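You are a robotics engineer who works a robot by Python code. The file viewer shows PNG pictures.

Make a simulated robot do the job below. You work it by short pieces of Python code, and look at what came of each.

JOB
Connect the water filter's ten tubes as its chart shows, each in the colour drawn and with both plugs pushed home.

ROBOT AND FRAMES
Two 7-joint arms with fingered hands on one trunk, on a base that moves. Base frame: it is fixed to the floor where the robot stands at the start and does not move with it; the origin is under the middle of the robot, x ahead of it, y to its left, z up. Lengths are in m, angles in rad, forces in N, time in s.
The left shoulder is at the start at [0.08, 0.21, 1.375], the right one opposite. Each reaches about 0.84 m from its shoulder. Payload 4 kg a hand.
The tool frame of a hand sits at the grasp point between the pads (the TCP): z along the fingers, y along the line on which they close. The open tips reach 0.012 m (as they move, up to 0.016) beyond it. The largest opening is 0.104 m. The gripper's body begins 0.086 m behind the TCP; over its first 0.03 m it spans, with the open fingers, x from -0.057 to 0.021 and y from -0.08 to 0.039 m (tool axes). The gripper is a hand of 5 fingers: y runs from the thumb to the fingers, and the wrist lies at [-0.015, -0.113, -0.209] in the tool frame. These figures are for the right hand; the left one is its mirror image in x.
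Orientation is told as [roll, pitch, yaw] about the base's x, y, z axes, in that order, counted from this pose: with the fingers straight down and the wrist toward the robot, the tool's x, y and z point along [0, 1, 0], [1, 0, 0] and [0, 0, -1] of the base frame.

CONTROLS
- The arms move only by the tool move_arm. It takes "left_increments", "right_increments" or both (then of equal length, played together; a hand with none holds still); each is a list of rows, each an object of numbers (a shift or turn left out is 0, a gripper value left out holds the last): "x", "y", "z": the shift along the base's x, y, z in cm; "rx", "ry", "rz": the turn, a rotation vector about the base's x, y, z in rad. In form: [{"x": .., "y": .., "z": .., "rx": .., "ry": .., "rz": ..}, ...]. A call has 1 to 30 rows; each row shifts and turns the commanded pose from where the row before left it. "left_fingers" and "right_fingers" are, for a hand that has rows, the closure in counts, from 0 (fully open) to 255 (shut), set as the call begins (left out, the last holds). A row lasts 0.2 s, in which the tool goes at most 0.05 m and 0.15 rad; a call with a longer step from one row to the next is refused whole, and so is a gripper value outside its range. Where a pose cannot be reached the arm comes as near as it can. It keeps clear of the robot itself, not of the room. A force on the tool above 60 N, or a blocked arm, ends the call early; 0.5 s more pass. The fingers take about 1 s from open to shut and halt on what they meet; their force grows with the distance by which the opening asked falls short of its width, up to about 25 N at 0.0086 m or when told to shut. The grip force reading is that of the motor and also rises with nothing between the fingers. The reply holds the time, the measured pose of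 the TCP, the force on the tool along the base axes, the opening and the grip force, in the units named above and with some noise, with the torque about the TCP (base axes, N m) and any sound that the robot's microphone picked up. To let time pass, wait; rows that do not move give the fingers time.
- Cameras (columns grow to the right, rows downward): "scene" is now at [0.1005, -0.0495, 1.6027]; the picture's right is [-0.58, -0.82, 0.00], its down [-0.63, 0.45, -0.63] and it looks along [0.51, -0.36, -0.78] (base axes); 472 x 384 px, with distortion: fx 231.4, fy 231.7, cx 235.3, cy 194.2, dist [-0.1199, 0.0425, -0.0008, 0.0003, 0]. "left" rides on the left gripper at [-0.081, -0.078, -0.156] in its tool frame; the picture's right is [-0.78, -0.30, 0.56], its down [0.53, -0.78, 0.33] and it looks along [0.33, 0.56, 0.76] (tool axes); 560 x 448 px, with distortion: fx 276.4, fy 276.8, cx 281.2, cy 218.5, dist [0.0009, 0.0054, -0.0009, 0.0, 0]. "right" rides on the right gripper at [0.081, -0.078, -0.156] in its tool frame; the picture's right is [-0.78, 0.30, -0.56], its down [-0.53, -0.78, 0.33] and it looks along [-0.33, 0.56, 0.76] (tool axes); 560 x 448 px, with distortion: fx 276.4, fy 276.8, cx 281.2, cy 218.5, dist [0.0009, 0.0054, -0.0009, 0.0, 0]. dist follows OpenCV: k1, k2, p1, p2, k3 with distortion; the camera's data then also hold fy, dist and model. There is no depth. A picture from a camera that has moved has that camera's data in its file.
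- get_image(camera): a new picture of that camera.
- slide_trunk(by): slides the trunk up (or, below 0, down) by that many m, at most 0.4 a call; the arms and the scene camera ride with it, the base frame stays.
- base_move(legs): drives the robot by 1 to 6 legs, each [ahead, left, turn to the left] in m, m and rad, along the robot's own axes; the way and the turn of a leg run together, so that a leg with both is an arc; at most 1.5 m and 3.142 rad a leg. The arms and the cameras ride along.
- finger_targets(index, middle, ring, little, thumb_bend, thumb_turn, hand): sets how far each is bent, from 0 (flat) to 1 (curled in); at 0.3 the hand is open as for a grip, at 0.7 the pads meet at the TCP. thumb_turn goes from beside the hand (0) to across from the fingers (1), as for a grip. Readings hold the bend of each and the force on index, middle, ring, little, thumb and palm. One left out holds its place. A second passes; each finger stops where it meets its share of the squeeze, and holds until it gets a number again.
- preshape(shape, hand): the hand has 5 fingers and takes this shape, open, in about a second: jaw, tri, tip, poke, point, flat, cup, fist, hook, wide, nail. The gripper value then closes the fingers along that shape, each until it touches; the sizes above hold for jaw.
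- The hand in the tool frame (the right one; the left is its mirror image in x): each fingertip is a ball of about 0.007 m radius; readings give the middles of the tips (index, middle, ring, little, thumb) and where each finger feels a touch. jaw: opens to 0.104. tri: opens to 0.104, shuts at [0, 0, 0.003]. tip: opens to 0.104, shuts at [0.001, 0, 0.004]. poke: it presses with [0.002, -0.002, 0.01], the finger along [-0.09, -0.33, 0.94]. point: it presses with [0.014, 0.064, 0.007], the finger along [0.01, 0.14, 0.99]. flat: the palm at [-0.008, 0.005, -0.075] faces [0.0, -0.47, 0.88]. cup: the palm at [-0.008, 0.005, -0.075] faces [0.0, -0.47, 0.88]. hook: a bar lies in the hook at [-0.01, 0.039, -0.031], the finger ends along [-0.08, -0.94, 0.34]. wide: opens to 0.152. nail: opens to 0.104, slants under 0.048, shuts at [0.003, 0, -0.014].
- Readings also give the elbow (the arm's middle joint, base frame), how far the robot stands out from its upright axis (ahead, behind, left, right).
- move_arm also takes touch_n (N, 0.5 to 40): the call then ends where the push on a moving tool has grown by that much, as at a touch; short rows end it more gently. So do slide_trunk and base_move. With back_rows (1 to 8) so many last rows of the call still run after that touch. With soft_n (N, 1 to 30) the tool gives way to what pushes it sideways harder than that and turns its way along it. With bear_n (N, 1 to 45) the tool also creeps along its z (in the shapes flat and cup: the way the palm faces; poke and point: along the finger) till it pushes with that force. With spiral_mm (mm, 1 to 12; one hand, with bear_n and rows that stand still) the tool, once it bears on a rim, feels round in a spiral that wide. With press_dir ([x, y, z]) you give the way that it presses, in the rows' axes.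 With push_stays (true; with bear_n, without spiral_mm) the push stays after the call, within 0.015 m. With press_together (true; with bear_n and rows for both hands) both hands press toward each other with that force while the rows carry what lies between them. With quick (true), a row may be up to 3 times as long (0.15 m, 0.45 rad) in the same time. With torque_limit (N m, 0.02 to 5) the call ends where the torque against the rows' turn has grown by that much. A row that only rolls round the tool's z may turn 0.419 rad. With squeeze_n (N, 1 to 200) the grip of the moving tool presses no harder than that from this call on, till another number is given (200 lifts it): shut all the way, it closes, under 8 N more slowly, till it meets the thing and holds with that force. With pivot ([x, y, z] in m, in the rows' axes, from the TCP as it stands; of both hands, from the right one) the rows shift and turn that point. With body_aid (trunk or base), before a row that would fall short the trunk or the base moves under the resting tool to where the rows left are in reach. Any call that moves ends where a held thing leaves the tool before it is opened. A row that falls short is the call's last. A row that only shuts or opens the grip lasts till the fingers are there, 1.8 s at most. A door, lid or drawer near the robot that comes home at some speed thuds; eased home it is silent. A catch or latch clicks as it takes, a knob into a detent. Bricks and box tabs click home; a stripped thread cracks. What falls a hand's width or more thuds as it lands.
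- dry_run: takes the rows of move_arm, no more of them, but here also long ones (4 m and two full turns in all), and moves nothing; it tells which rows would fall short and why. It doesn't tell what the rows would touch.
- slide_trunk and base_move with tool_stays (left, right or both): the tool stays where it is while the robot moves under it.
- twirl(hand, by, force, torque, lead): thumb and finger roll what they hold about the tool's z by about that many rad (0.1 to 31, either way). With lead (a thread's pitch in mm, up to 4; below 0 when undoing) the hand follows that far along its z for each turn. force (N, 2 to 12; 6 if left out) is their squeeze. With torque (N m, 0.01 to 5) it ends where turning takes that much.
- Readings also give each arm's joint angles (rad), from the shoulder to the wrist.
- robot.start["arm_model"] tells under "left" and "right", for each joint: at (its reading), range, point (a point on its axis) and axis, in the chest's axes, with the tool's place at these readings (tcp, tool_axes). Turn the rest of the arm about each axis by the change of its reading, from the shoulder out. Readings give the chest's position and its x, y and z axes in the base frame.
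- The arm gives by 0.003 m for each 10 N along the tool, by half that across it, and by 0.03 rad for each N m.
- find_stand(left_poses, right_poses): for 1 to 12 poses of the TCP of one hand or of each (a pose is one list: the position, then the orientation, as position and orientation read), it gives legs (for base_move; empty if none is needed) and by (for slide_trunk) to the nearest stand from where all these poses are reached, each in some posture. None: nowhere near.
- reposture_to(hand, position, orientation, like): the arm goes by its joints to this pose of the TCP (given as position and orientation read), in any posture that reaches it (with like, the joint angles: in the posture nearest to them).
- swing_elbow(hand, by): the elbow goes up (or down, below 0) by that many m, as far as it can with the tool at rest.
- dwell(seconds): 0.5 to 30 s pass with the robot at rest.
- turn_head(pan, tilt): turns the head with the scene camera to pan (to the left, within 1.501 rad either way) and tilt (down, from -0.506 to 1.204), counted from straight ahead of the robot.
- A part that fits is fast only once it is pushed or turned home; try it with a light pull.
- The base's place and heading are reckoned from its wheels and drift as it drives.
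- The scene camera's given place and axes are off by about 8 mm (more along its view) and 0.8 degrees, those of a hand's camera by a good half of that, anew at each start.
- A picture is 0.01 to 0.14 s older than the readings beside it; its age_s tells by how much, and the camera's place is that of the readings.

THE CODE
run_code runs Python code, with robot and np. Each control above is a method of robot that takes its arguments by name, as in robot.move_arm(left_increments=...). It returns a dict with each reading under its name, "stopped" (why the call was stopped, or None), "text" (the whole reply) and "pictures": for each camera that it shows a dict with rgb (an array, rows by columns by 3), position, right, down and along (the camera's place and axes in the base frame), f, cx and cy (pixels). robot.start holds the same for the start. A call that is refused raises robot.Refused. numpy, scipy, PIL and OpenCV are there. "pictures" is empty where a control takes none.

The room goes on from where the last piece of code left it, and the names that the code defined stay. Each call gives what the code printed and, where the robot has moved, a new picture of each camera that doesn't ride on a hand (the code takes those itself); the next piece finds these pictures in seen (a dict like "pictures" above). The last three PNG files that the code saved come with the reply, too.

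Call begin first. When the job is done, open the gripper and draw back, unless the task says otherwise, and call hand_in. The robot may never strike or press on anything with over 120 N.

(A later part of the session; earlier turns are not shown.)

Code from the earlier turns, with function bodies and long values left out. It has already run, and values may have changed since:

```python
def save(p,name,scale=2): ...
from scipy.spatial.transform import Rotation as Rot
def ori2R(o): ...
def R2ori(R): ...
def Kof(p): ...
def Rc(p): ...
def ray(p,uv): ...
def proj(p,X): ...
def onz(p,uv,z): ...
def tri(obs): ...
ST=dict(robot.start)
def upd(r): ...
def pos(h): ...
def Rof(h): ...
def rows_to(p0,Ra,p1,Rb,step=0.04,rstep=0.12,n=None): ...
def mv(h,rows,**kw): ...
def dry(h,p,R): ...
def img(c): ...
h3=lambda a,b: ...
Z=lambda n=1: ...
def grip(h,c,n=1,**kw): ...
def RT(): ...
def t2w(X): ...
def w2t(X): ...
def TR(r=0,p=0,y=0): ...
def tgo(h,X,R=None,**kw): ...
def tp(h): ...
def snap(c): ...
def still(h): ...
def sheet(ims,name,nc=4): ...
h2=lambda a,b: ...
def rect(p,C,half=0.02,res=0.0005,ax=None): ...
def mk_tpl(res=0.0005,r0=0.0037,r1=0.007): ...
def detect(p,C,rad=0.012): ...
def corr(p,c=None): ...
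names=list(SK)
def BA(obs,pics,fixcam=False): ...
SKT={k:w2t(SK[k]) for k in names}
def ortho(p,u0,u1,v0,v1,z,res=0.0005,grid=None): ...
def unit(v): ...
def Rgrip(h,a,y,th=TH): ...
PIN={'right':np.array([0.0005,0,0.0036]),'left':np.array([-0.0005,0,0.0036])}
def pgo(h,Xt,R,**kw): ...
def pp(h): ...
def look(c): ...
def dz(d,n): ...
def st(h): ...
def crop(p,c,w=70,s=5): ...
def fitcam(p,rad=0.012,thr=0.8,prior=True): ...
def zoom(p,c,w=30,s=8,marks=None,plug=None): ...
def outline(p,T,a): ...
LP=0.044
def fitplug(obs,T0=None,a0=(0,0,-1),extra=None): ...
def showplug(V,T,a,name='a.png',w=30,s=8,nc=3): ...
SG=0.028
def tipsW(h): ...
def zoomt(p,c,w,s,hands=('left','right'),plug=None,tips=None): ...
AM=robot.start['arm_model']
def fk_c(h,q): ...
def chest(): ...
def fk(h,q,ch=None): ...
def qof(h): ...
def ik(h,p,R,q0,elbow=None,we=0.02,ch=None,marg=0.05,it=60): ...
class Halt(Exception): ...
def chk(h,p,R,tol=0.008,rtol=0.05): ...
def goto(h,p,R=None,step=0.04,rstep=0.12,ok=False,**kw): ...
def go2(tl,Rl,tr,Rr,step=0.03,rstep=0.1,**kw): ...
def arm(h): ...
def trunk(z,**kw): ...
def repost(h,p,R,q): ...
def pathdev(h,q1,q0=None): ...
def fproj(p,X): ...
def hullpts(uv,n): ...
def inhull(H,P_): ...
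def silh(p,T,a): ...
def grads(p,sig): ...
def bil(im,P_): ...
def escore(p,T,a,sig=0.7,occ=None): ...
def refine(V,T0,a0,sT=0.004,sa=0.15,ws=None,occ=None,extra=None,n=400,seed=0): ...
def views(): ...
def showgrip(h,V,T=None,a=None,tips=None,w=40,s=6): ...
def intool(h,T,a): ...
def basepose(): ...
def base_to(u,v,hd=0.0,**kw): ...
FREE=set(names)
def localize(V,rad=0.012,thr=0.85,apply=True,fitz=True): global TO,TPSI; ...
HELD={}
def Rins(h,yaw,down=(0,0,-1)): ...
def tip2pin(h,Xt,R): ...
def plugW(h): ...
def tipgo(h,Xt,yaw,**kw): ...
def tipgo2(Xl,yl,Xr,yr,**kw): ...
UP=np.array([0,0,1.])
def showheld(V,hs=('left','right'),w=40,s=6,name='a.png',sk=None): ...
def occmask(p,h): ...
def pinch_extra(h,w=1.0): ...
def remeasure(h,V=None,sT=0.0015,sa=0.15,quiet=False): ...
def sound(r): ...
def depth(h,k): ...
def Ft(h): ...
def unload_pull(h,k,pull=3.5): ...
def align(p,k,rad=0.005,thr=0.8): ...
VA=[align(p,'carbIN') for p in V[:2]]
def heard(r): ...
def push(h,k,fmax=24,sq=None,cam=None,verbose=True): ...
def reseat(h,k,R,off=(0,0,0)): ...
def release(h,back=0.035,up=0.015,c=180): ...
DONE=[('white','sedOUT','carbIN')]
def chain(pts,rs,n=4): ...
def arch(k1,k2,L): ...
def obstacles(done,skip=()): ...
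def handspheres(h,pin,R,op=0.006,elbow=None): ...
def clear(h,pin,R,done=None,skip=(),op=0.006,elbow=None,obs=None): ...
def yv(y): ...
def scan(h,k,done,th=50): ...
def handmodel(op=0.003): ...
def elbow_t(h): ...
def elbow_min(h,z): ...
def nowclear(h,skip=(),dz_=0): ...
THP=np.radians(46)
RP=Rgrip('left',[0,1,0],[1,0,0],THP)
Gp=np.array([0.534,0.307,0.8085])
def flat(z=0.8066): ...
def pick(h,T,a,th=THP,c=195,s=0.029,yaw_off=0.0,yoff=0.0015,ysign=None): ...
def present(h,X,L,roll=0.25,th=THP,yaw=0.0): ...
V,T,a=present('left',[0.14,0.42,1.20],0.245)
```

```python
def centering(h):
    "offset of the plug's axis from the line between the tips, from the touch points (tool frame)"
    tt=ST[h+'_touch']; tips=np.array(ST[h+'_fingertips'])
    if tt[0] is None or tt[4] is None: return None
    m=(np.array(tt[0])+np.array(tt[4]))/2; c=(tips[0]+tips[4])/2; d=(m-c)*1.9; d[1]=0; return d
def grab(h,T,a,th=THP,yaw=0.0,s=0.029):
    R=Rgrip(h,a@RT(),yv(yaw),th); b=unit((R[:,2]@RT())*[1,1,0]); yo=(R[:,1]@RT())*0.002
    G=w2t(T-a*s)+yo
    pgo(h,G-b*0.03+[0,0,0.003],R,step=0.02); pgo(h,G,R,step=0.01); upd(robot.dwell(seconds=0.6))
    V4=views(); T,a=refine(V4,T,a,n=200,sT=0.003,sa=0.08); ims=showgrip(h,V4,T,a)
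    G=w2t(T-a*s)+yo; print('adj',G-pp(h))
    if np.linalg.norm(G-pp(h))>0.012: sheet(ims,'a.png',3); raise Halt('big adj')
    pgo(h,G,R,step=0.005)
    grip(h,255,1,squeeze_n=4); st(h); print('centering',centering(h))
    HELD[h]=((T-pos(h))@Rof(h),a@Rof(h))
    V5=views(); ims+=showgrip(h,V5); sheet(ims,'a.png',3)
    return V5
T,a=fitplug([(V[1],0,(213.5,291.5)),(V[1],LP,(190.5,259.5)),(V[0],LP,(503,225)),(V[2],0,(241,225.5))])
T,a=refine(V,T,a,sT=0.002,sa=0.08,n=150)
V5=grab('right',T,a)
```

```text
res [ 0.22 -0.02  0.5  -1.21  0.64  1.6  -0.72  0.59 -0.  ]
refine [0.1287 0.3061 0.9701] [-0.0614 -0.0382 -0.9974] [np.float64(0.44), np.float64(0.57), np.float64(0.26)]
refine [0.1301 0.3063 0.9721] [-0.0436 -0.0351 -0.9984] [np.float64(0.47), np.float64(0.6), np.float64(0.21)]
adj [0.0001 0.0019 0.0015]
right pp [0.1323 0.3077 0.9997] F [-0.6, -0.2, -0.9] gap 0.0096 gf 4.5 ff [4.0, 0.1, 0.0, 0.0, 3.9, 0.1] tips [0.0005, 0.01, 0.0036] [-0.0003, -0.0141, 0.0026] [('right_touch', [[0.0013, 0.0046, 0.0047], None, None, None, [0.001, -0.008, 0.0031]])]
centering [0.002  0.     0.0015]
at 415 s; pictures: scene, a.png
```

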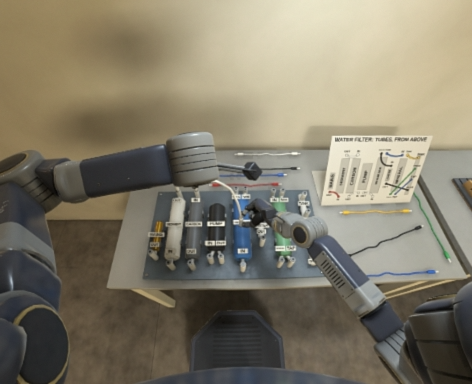

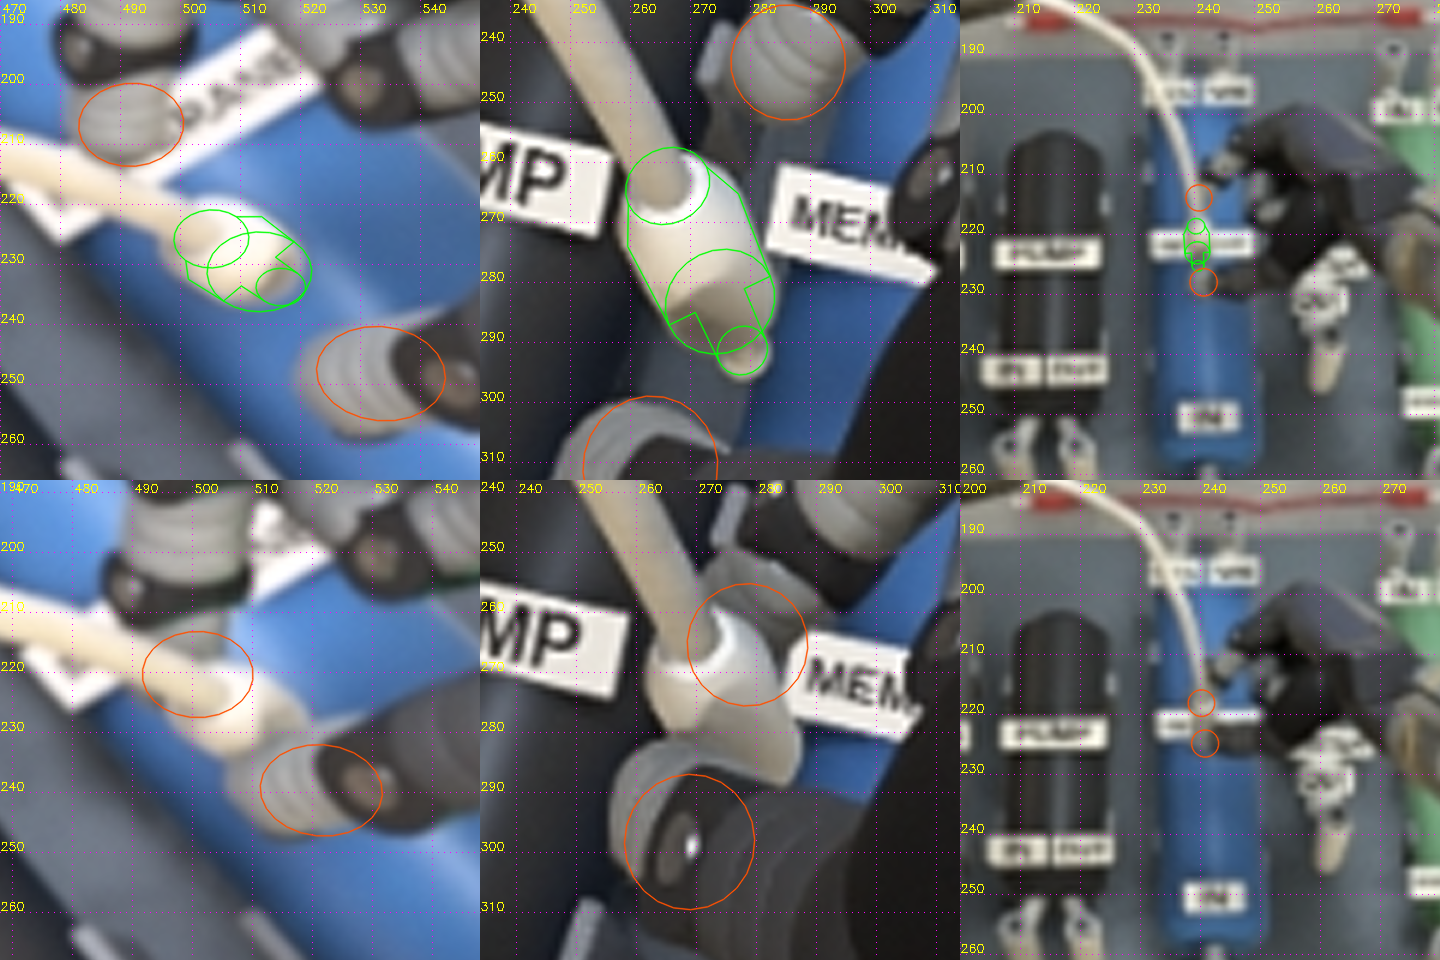

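```python
def measure(h,k,sT=0.002,sa=0.2,show=True,n=300,init=None):
    global VA
    still(h); V=views(); VA=[align(p,k) for p in V[:2]]; T,a=init or plugW(h)
    own=VA[0 if h=='left' else 1]; sh=own['position']-V[0 if h=='left' else 1]['position']
    t=[x for x in ST[h+'_touch'] if x is not None]; ex=None
    if len(t)==2:
        c=pos(h)+sh+Rof(h)@np.mean(t,0); ex=lambda T,a: 0.008*(np.linalg.norm(np.cross(c-T,a))/0.001)**2
    T,a=refine(VA,T,a,sT=sT,sa=sa,occ=[occmask(p,h) for p in V[:2]],extra=ex,n=n); HELD[h]=intool(h,T,a)
    print('offset',np.round(depth(h,k)*1000,1))
    if show:
        c=T-a*0.015; sheet([zoom(p,fproj(p,c[None])[0],32,10,plug=(T,a),marks=[t2w(SKT[k])]) for p in VA]+[zoom(p,fproj(p,c[None])[0],32,10) for p in VA],'a.png',2)
    return V
grip('right',255,1,squeeze_n=26);st('right')
YL,YR=0.0,-0.3
tipgo2([0.09,0.38,1.0],YL,[0.08,0.255,0.98],YR)
trunk(1.38)
tipgo2(SKT['pumpOUT']+0.02*UP,YL,SKT['memIN']+[0.01,-0.045,0.035],YR,step=0.02);arm('left');arm('right')
localize(views())
V=measure('left','pumpOUT',sa=0.25);st('left')
```

```text
right pp [0.1323 0.3077 0.9997] F [0.5, 0.4, -0.8] gap 0.0062 gf 24.6 ff [22.5, 0.0, 0.1, 0.0, 22.6, 0.1] tips [0.0014, 0.0095, 0.0047] [-0.0008, -0.0131, 0.0019] [('right_touch', [[0.0011, 0.0051, 0.0037], None, None, None, [-0.0002, -0.0072, 0.0032]])]
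Traceback (most recent call last):
  File "code67", line 18, in <module>
    tipgo2(SKT['pumpOUT']+0.02*UP,YL,SKT['memIN']+[0.01,-0.045,0.035],YR,step=0.02);arm('left');arm('right')
    ~~~~~~^^^^^^^^^^^^^^^^^^^^^^^^^^^^^^^^^^^^^^^^^^^^^^^^^^^^^^^^^^^^^^^^^^^^^^^^^
  File "code45", line 11, in tipgo2
    Rl,Rr=Rins('left',yl),Rins('right',yr); return go2(tip2pin('left',Xl,Rl),Rl,tip2pin('right',Xr,Rr),Rr,**kw)
                                                   ~~~^^^^^^^^^^^^^^^^^^^^^^^^^^^^^^^^^^^^^^^^^^^^^^^^^^^^^^^^^
  File "code33", line 23, in go2
    chk('left',pl,Rl);chk('right',pr,Rr)
    ~~~^^^^^^^^^^^^^^
  File "code33", line 5, in chk
    if np.linalg.norm(e)>tol or np.linalg.norm(er)>rtol: raise Halt(f'{h} short {e} {er} q={qof(h)}')
                                                         ^^^^^^^^^^^^^^^^^^^^^^^^^^^^^^^^^^^^^^^^^^^^
Halt: left short [ 0.0189 -0.0042  0.0256] [-0.0009 -0.0029  0.0047] q=[ 1.492  0.803 -2.361  1.789  0.325 -0.236  1.318]
at 422 s; pictures: scene
```

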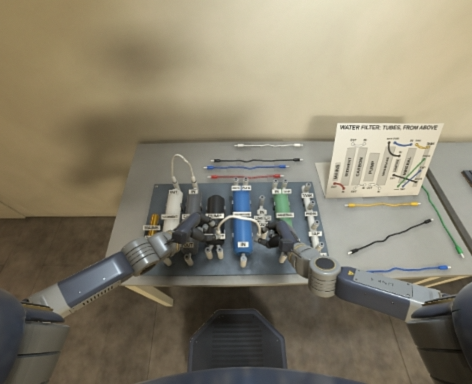

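```python
arm('left');arm('right');st('left');st('right');print(ST['text'][:300])
R=Rins('right',YR);print(dry('right',t2w(SKT['memIN']+[0.01,-0.045,0.035])-R@HELD['right'][0],R))
R=Rins('left',YL);print(dry('left',t2w(SKT['pumpOUT']+0.02*UP)-R@HELD['left'][0],R))
```

```text
left q [ 1.492  0.803 -2.361  1.789  0.325 -0.236  1.318] sh [-0.2225  0.5358  1.3812] el [-0.2188  0.7617  1.1828] wr [-0.0321  0.5432  1.0942]
right q [ 1.459  0.827 -2.56   1.861 -0.616 -0.565  2.423] sh [-0.2221  0.1158  1.3816] el [-0.2068 -0.1161  1.1909] wr [-0.0797  0.1364  1.0886]
left pp [0.0833 0.3786 0.9573] F [-0.8, 0.5, -0.4] gap 0.0087 gf 11.4 ff [10.1, 0.0, 0.0, 0.1, 10.1, 0.0] tips [-0.001, 0.0118, 0.0038] [-0.0002, -0.0096, 0.0024] [('left_touch', [[-0.0013, 0.0079, 0.0033], None, None, None, [-0.0016, -0.0048, 0.0036]])]
right pp [0.075  0.2581 0.947 ] F [0.3, 0.3, -0.2] gap 0.0058 gf 25.2 ff [22.7, 0.0, 0.1, 0.0, 22.7, 0.1] tips [0.0012, 0.0096, 0.0037] [0.0036, -0.0117, 0.0029] [('right_touch', [[0.0022, 0.0042, 0.0043], None, None, None, [0.0018, -0.0069, 0.0029]])]
time_s: 422.3
left_position: [0.6141, -0.0047, 0.9596]
left_orientation: [-0.803, -0.003, -0.256]
left_wrist_force: [-0.8, 0.5, -0.4]
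left_torque: [0.02, 0.03, 0.02]
left_finger_gap: 0.0087
left_grip_force: 11.4
left_shape: tip
left_bend: [0.66, 1.0, 1.0, 1.0, 0.68, 1.0]
left_finger forces: [10.1, 0
right hand would fall short: row 1 (row 1: joint 3 at its end (1 is at the shoulder); short by 0.031 m and 0.017 rad; another posture of the arm reaches the last pose; with body_aid the robot looks for a place from which the rows are in reach)
right fingertips at the last pose, as now bent (base frame): [[0.553, -0.12, 0.946], [0.517, -0.157, 0.983], [0.506, -0.17, 0.976], [0.498, -0.179, 0.97], [0.536, -0.108, 0.949]]
every row is in reach
left fingertips at the last pose, as now bent (base frame): [[0.605, -0.008, 0.932], [0.605, 0.046, 0.969], [0.608, 0.062, 0.961], [0.61, 0.074, 0.956], [0.584, 0.0, 0.932]]
at 423 s; pictures: scene
```

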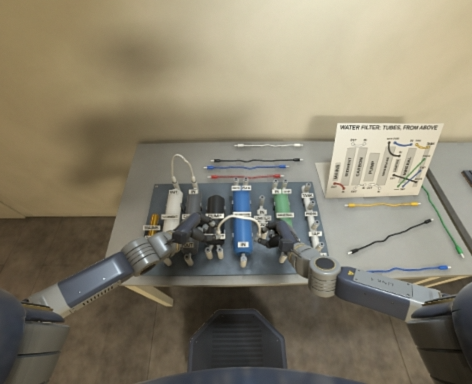

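```python
trunk(1.42)
base_to(-0.42,0.33)
tipgo2([0.06,0.38,1.03],YL,[0.04,0.255,1.03],YR)
trunk(1.32)
tipgo2(SKT['pumpOUT']+0.02*UP,YL,SKT['memIN']+[0.01,-0.045,0.035],YR,step=0.02);arm('left');arm('right')
localize(views())
V=measure('left','pumpOUT',sa=0.25);st('left')
```

```text
base [-0.419  0.326 -0.001]
left q [ 1.021  0.997 -2.044  1.62   0.593 -0.237  1.419] sh [-0.3423  0.541   1.3195] el [-0.2239  0.7694  1.164 ] wr [-0.0505  0.5431  1.0686]
right q [ 1.108  1.026 -2.203  1.848 -0.182 -0.576  2.339] sh [-0.341   0.121   1.3199] el [-0.2375 -0.121   1.1747] wr [-0.1115  0.1364  1.0838]
loc n 20 d [-0.0027 -0.002   0.0007  0.0019] med 0.31 max 1.12 TOz 0.0008
 align left ['memIN', 'limOUT'] [ 0.7 -0.6  0.2]
 align right ['memIN', 'pumpIN', 'pumpOUT', 'carbOUT'] [-0.1 -0.6  0.7]
refine [0.0698 0.378  0.9046] [ 0.0277  0.0383 -0.9989] [np.float64(0.42), np.float64(0.53)]
left tip [0.0166 0.004  0.024 ] axis [0.744  0.0304 0.6675] theta 48.1 s_grip 0.0265 off [ 0.0025 -0.0025 -0.0027]
offset [ 6.9  0.3 21.9]
left pp [0.0659 0.3808 0.9311] F [0.9, 0.6, 0.1] gap 0.0092 gf 11.5 ff [10.3, 0.2, 0.1, 0.0, 10.3, 0.0] tips [-0.001, 0.0118, 0.0038] [-0.0003, -0.0103, 0.0035] [('left_touch', [[-0.0011, 0.0076, 0.0045], None, None, None, [-0.0007, -0.005, 0.0018]])]
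at 431 s; pictures: scene, a.png
```

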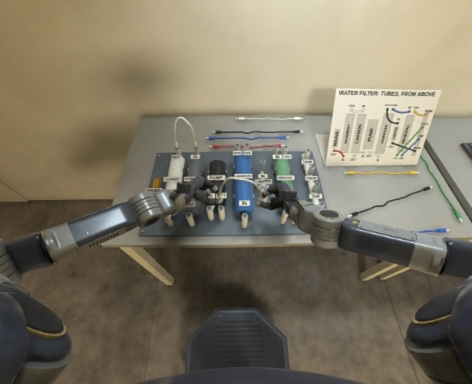

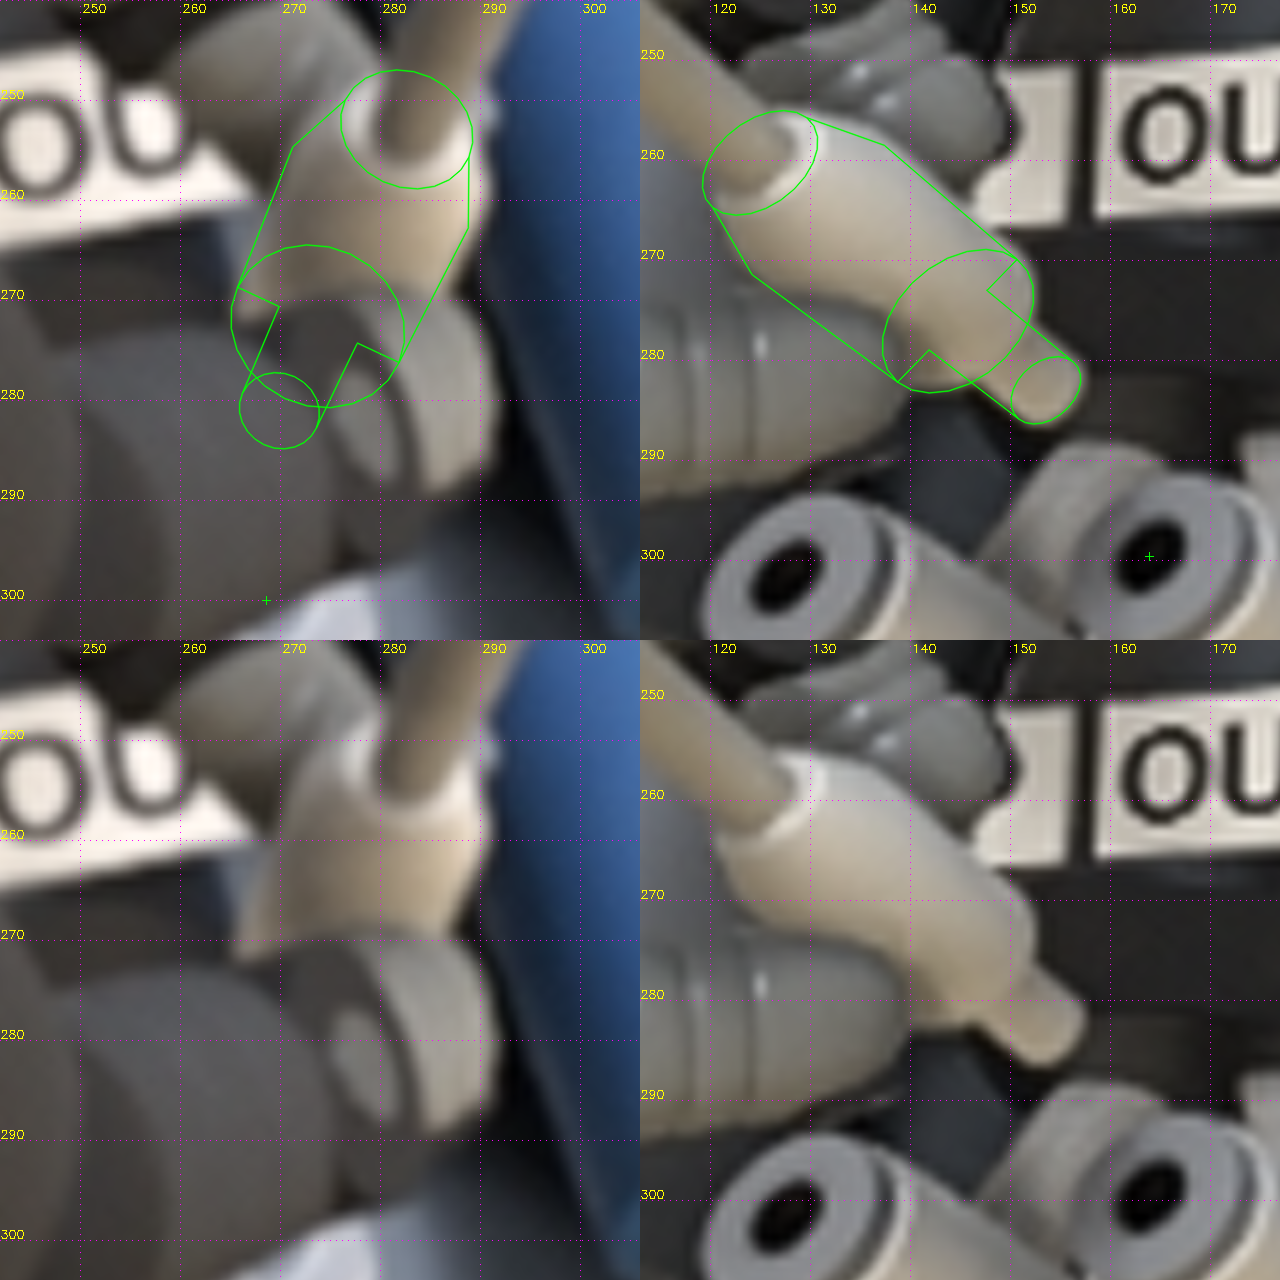

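```python
SH={}
_measure=measure
def measure(h,k,**kw):
    V=_measure(h,k,**kw); i=0 if h=='left' else 1; SH[h]=(VA[i]['position']-V[i]['position'])@RT(); return V
def fine(h,k,yaw,show=True):
    tipgo(h,SKT[k]+0.009*UP,yaw,step=0.006,rstep=0.05)
    measure(h,k,sT=0.001,sa=0.06,n=150,show=show)
    d=depth(h,k)
    if np.linalg.norm(d[:2])>0.004: raise Halt('fine offset')
    tipgo(h,SKT[k]+0.003*UP,yaw,step=0.004,rstep=0.05); print('pre',np.round(depth(h,k)*1000,1))
def push(h,k,fmax=24,dmin=-0.021,verbose=True):
    log=[];res='n'
    for i in range(40):
        F=Ft(h); d=depth(h,k); lat=np.zeros(3)
        if d[2]<-0.003:
            for j in(0,1):
                if abs(F[j])>1.5: lat[j]=np.clip(F[j]*0.00015,-0.0006,0.0006)
        w=(RT()@(lat+[0,0,-0.0015 if d[2]>-0.003 else -0.0018]))*100
        r=mv(h,[dict(x=float(w[0]),y=float(w[1]),z=float(w[2]))])
        F=Ft(h); d=depth(h,k); s=heard(r); log.append('%.1f/%.0f%s'%(d[2]*1000,F[2],(' '+s) if s else ''))
        if r['stopped']: res='stopped'
        elif 'snap' in s: res='snap'
        elif F[2]>3.5 and d[2]>-0.0025: res='rim'
        elif F[2]>fmax: res='force'
        elif d[2]<dmin: res='deep'
        if res!='n': break
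    print('push',k,res,' '.join(log),'| lat',np.round(d[:2]*1000,1),np.round(F[:2],1)); return res
def unload(h,to=1.5):
    for i in range(8):
        F=Ft(h)[2]
        if F<to: break
        r=mv(h,dz(float(np.clip(F*0.00035,0.0008,0.005)),1))
        if heard(r): print(heard(r))
def pulltest(h,k,pull=4):
    unload(h); d0=depth(h,k)[2]
    for i in range(8):
        if Ft(h)[2]<-pull: break
        r=mv(h,dz(0.0012,1))
    print('pull',k,'F',round(Ft(h)[2],1),'moved mm',round((depth(h,k)[2]-d0)*1000,1),'depth',round(depth(h,k)[2]*1000,1),heard(r)); mv(h,dz(-0.0012,1))
def regrip(h,k,dep,s=0.030,c=197):
    unload(h); R=Rof(h); grip(h,c,1,squeeze_n=4)
    G=SKT[k]+[0,0,dep+s]-SH[h]*[1,1,0]+(R[:,1]@RT())*0.0015
    print('regrip shift',np.round((G-pp(h))*1000,1)); pgo(h,G,R,step=0.004)
    grip(h,255,1,squeeze_n=4); grip(h,255,2,squeeze_n=26); st(h)
    HELD[h]=((t2w(SKT[k]+[0,0,dep])-pos(h))@Rof(h),np.array([0,0,-1.])@Rof(h))
fine('left','pumpOUT',YL)
res=push('left','pumpOUT',fmax=6.5,dmin=-0.010)
if res in('force','deep'):
    unload('left'); dep=depth('left','pumpOUT')[2]+0.001; regrip('left','pumpOUT',dep)
    res=push('left','pumpOUT')
    if res=='snap': pulltest('left','pumpOUT')
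V=views();sheet(showgrip('left',V),'b.png',3)
```

```text
align left ['memIN', 'limOUT'] [ 1.8 -1.3  1. ]
 align right ['memIN', 'pumpOUT', 'carbOUT'] [ 0.  -0.5  0.9]
refine [0.0626 0.379  0.8917] [-0.0046  0.018  -0.9998] [np.float64(0.4), np.float64(0.5)]
left tip [0.0177 0.0044 0.0223] axis [0.759  0.0244 0.6507] theta 49.4 s_grip 0.0262 off [ 0.0015 -0.003  -0.0016]
offset [-0.4  1.2  9. ]
pre [0.8 0.7 2. ]
push pumpOUT deep 1.1/-0 1.4/-0 -1.4/0 -2.4/1 -3.0/3 -5.9/4 -6.9/3 -8.6/4 -10.6/5 | lat [1.3 1.7] [1.4 0.5]
regrip shift [ 4.1 -1.7  4.7]
left pp [0.0637 0.3783 0.9039] F [-1.0, 0.2, 0.4] gap 0.0054 gf 24.5 ff [23.4, 0.0, 0.0, 0.0, 24.4, 0.1] tips [-0.0022, 0.0083, 0.0032] [-0.0005, -0.0118, 0.0029] [('left_touch', [[-0.0008, 0.0058, 0.0043], None, None, None, [-0.0002, -0.0075, 0.0022]])]
push pumpOUT snap -8.1/2 -7.7/5 -8.5/8 -9.3/9 -9.7/12 -11.7/12 -12.2/15 -12.7/17 -14.9/14 heard: snap | lat [0.2 0.5] [-0.3 -0.2]
pull pumpOUT F -4.8 moved mm 2.7 depth -10.0
at 453 s; pictures: scene, a.png, b.png
```

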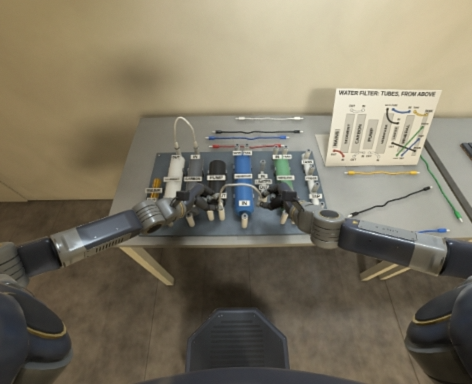

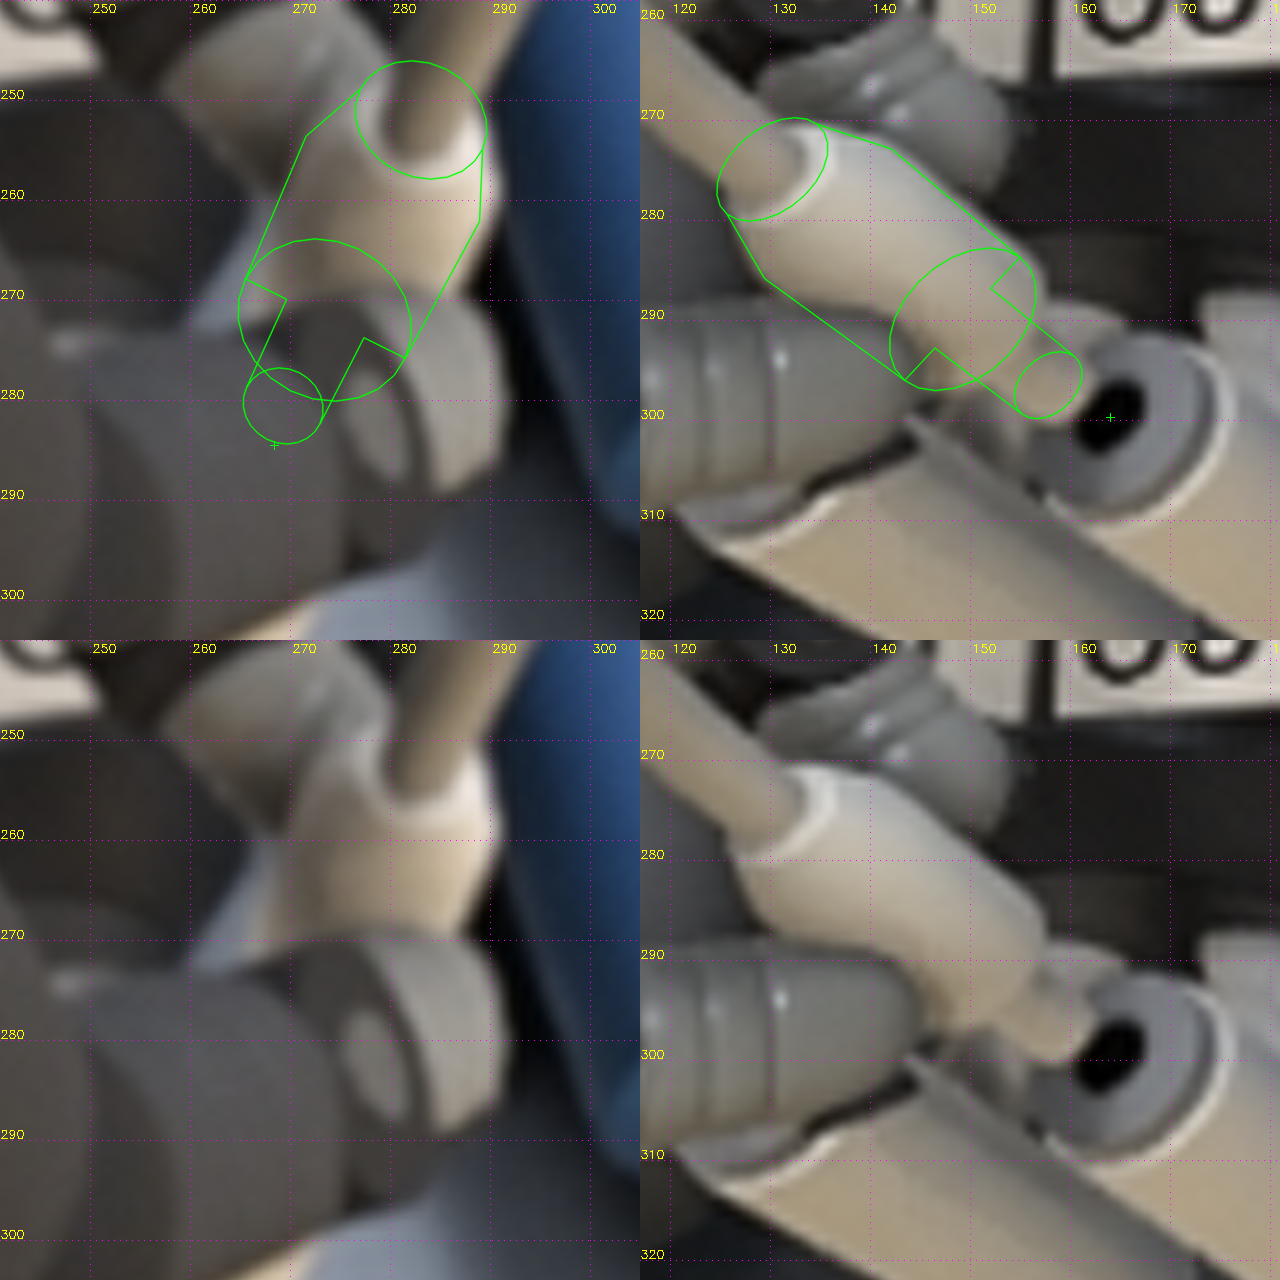

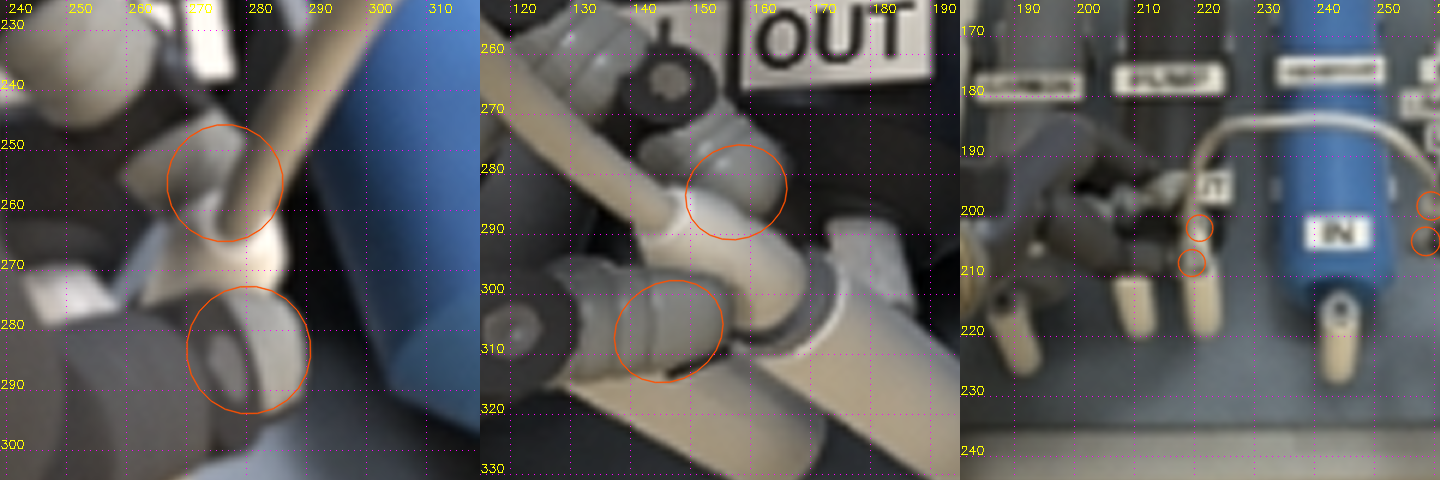

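```python
def other(h): return 'right' if h=='left' else 'left'
def seatcrop(p,k,w=22,s=8,plug=True):
    X=t2w(SKT[k]+[0,0,-0.015]); an=np.array([0,0,-1.]); return zoom(p,fproj(p,(X-an*0.027)[None])[0],w,s,plug=(X,an) if plug else None)
A=look('right')
res=push('left','pumpOUT',fmax=14)
B=look('right')
unload('left');release('left');FREE.discard('pumpOUT')
C=look('right')
sheet([seatcrop(p,'pumpOUT',plug=False) for p in(A,B,C)],'b.png',3)
tipgo('right',SKT['memIN']+0.02*UP,YR,step=0.015)
V=measure('right','memIN');st('right')
```

```text
push pumpOUT force -10.4/0 -12.3/2 -12.6/3 -12.5/8 -13.8/10 -15.5/10 -15.7/12 -15.5/15 | lat [0.3 0.6] [1.2 0.2]
 align left ['memIN', 'limOUT', 'carbOUT'] [ 0.7 -0.5  0. ]
 align right ['pumpIN', 'carbOUT'] [ 1.7 -0.4  0.5]
refine [0.0322 0.3001 0.9042] [-0.0478  0.0302 -0.9984] [np.float64(0.41), np.float64(0.46)]
right tip [-0.0185 -0.0006  0.021 ] axis [-0.7077 -0.0425  0.7052] theta 45.1 s_grip 0.0263 off [ 0.0012 -0.0018  0.0011]
offset [-0.8 -1.8 21.5]
right pp [0.0334 0.3006 0.93  ] F [-0.6, 0.5, -0.4] gap 0.0055 gf 25.1 ff [23.8, 0.1, 0.0, 0.0, 23.8, 0.0] tips [0.0012, 0.0096, 0.0037] [0.0013, -0.0123, 0.0033] [('right_touch', [[0.0011, 0.0054, 0.0038], None, None, None, [0.0012, -0.0066, 0.0031]])]
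at 464 s; pictures: scene, b.png, a.png
```

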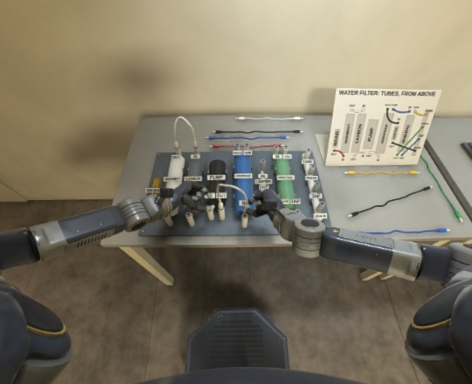

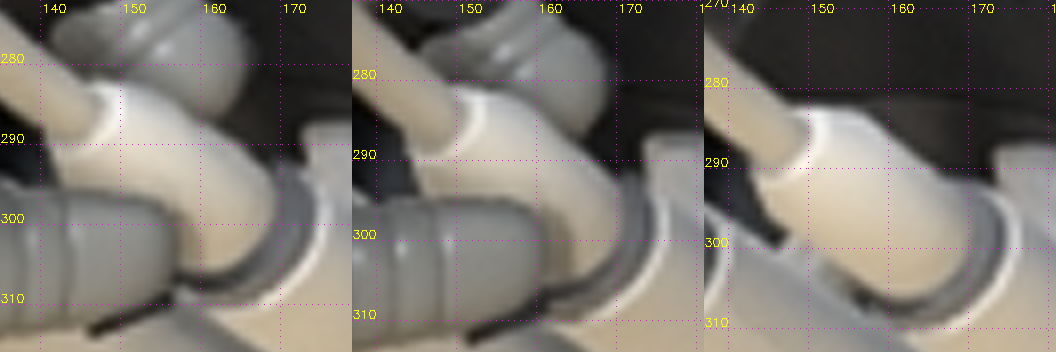

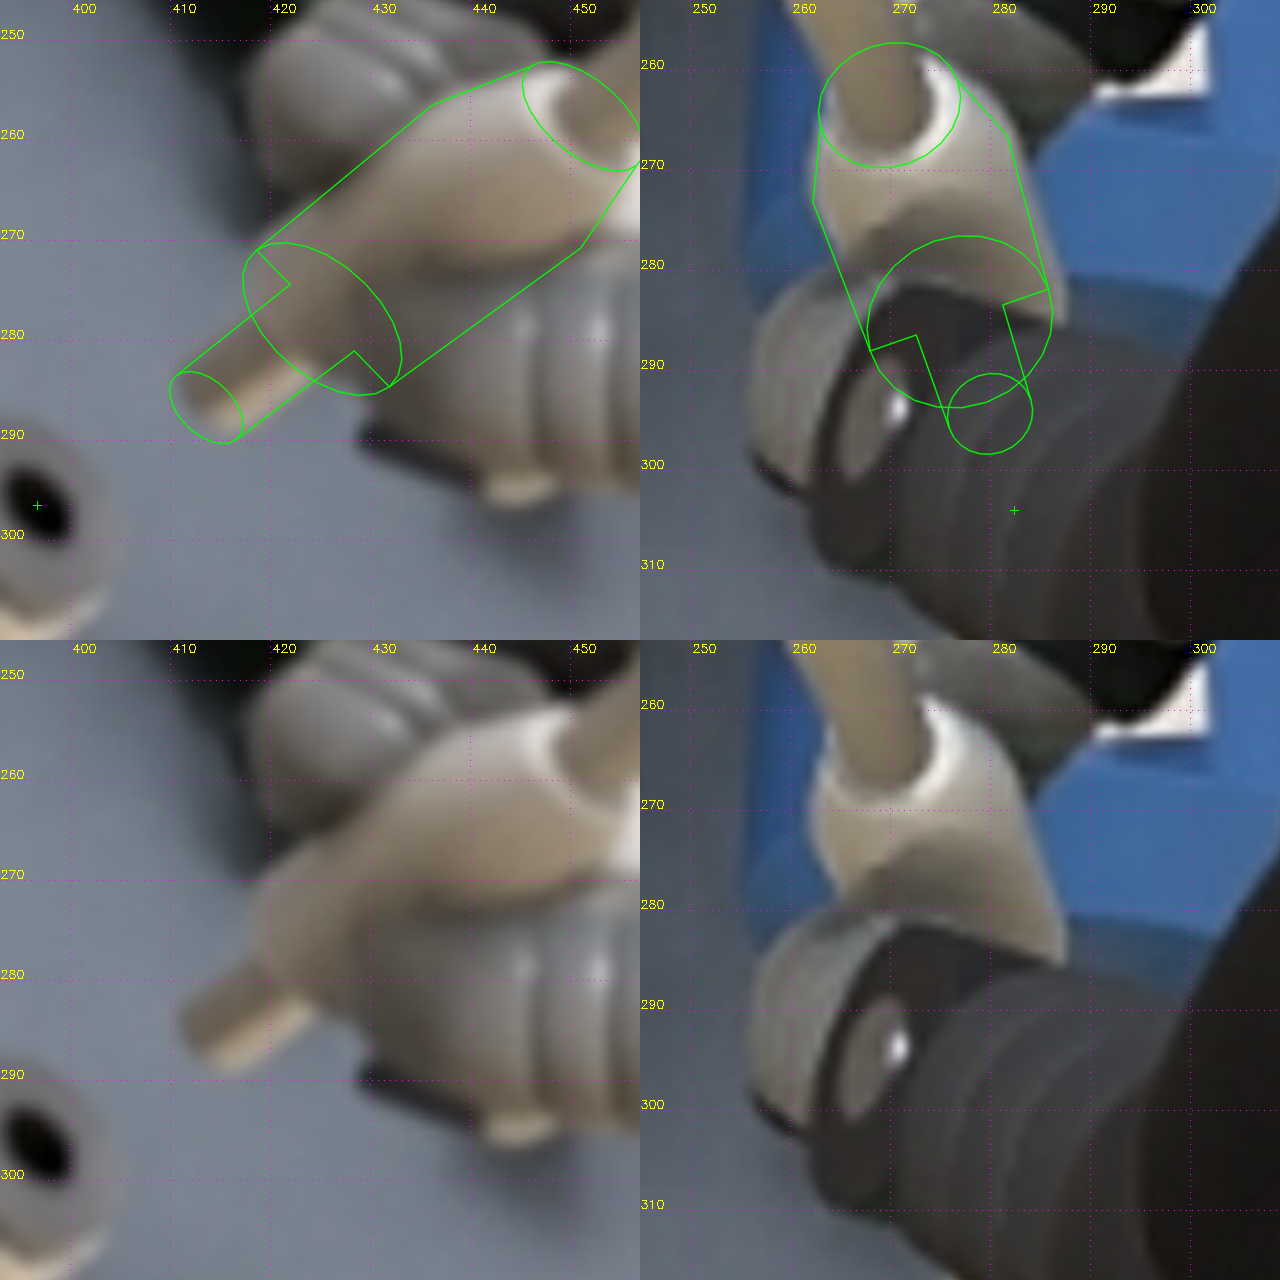

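```python
def finish(h,k):
    pulltest(h,k,3.2); res=push(h,k,fmax=13,dmin=-0.03); unload(h); return res
fine('right','memIN',YR)
res=push('right','memIN')
if res=='snap':
    finish('right','memIN'); release('right'); FREE.discard('memIN'); DONE.append(('white','pumpOUT','memIN'))
V=views();sheet([seatcrop(p,k) for k in('pumpOUT','memIN') for p in V[:2]],'b.png',4)
```

```text
align left ['memIN', 'limOUT', 'carbOUT'] [ 0.6 -0.5  0. ]
 align right ['pumpIN', 'carbOUT'] [0.1 0.2 0.6]
refine [0.0329 0.3006 0.891 ] [ 0.0079 -0.0316 -0.9995] [np.float64(0.41), np.float64(0.44)]
right tip [-0.019  -0.0007  0.02  ] axis [-0.726  -0.0302  0.687 ] theta 46.6 s_grip 0.026 off [ 0.0013 -0.0014  0.0013]
offset [-0.1 -1.3  8.3]
pre [-1.6  1.7  2.6]
push memIN snap 2.0/0 -0.4/0 -2.3/1 -4.1/1 -4.9/2 -4.3/4 -7.6/3 -9.3/4 -10.1/4 -10.5/6 -10.3/8 -12.9/10 -12.9/14 -17.2/10 heard: snap | lat [-1.  -0.1] [-0.4 -1.1]
pull memIN F -6.8 moved mm -0.1 depth -15.1 
push memIN force -17.1/3 -17.5/6 -16.4/9 -16.8/12 -17.7/15 | lat [-0.8  1.5] [ 0.6 -1.6]
at 483 s; pictures: scene, a.png, b.png
```

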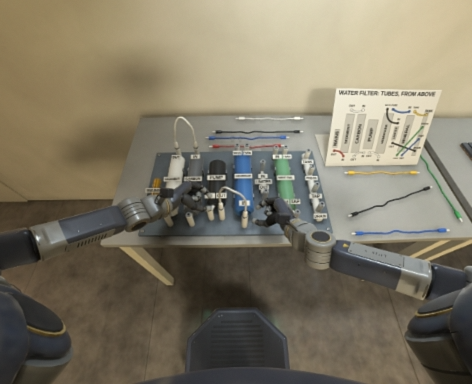

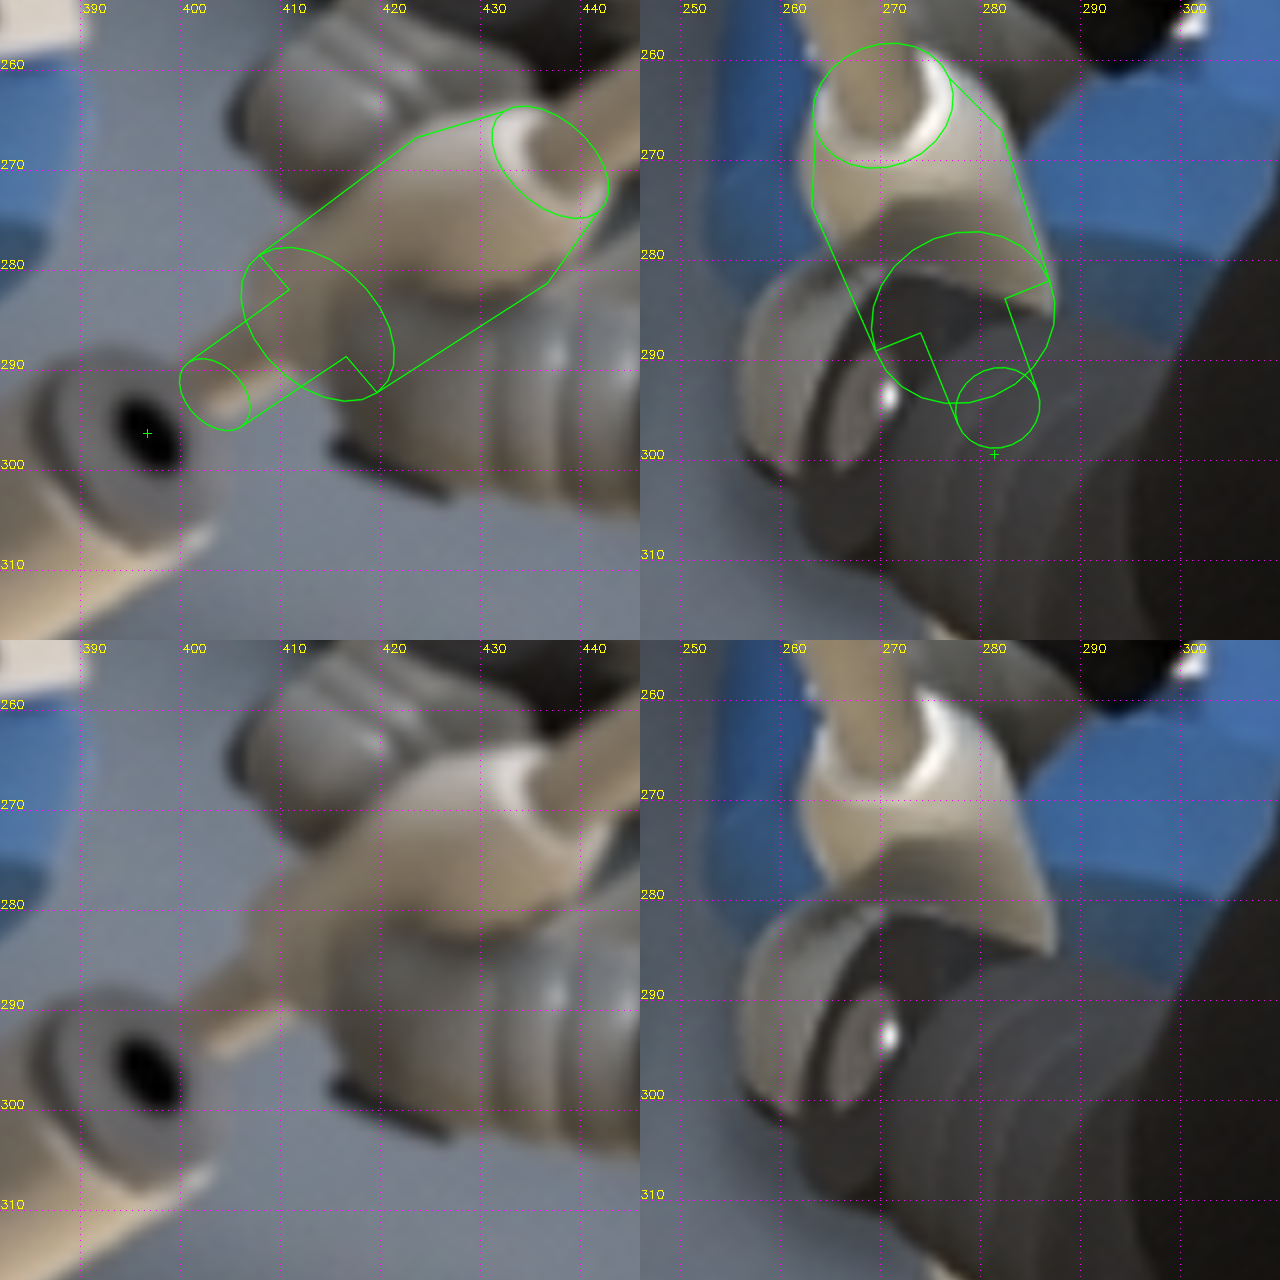

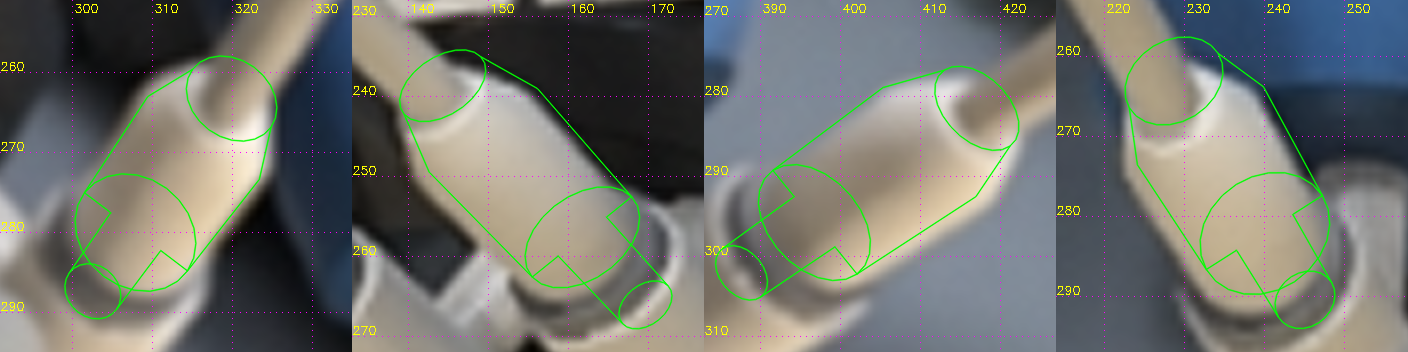

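```python
go2([0.04,0.48,0.97],Rof('left'),[0.03,0.21,0.97],Rof('right'))
go2([0.0,0.52,1.15],TR(-0.5),[0.0,0.14,1.15],TR(0.5))
def stand(h,pin,R,base,z,els=None):
    u,v,hd=base; Rb=RT()@Rot.from_euler('z',hd).as_matrix(); c=t2w([u+0.004,v,z]); s=1 if h=='left' else -1; out=[]
    for el in els or [(0.12,0.14,-0.24),(0.1,0.22,-0.17),(0.12,0.26,-0.08)]:
        E=c+Rb@np.array([0.078+el[0],s*(0.21+el[1]),el[2]])
        q,e,pts=ik(h,t2w(pin)-R@PIN[h],R,[0.9,0.9,-1.5,1.8,0.7,-1.0,0.8],E,ch=(c,Rb)); rg=np.array(AM[h]['range']); m=np.minimum(q-rg[:,0],rg[:,1]-q)
        out.append('e%.3f m%.2f(j%d) el%s %s'%(e,m.min(),m.argmin()+1,np.round(w2t(pts[3]),2),clear(h,pin,R,skip=[k for k in names if np.linalg.norm(SKT[k]-pin)<0.03],elbow=w2t(pts[3]))))
    print(h,base,z,' | '.join(out))
def Rv(h,yaw,th=THP): return Rgrip(h,[0,0,-1],yv(yaw),th)
scan('right','pumpIN',DONE,46);scan('left','carbOUT',DONE,48)
for base in [(-0.48,0.45,0),(-0.5,0.58,0),(-0.45,0.62,-0.3)]:
    stand('right',SKT['pumpIN']+0.014*UP,Rv('right',-1.57),base,1.30); stand('left',SKT['carbOUT']+0.014*UP,Rv('left',0.2),base,1.30)
RP=Rgrip('left',[0.12,1,0],[1,0,0],THP)
for base,z in [((-0.06,0.05,0),1.27),((-0.05,0.0,0),1.25)]:
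    stand('left',np.array([0.593,0.294,0.8085]),RP,base,z)
```

```text
Traceback (most recent call last):
  File "code73", line 3, in <module>
    go2([0.0,0.52,1.15],TR(-0.5),[0.0,0.14,1.15],TR(0.5))
    ~~~^^^^^^^^^^^^^^^^^^^^^^^^^^^^^^^^^^^^^^^^^^^^^^^^^^
  File "code33", line 23, in go2
    chk('left',pl,Rl);chk('right',pr,Rr)
    ~~~^^^^^^^^^^^^^^
  File "code33", line 5, in chk
    if np.linalg.norm(e)>tol or np.linalg.norm(er)>rtol: raise Halt(f'{h} short {e} {er} q={qof(h)}')
                                                         ^^^^^^^^^^^^^^^^^^^^^^^^^^^^^^^^^^^^^^^^^^^^
Halt: left short [ 0.0061 -0.0118 -0.0435] [-0.0838  0.0274 -0.002 ] q=[ 1.382  1.813 -1.902  2.122  1.492 -0.328  0.988]
at 488 s; pictures: scene
```

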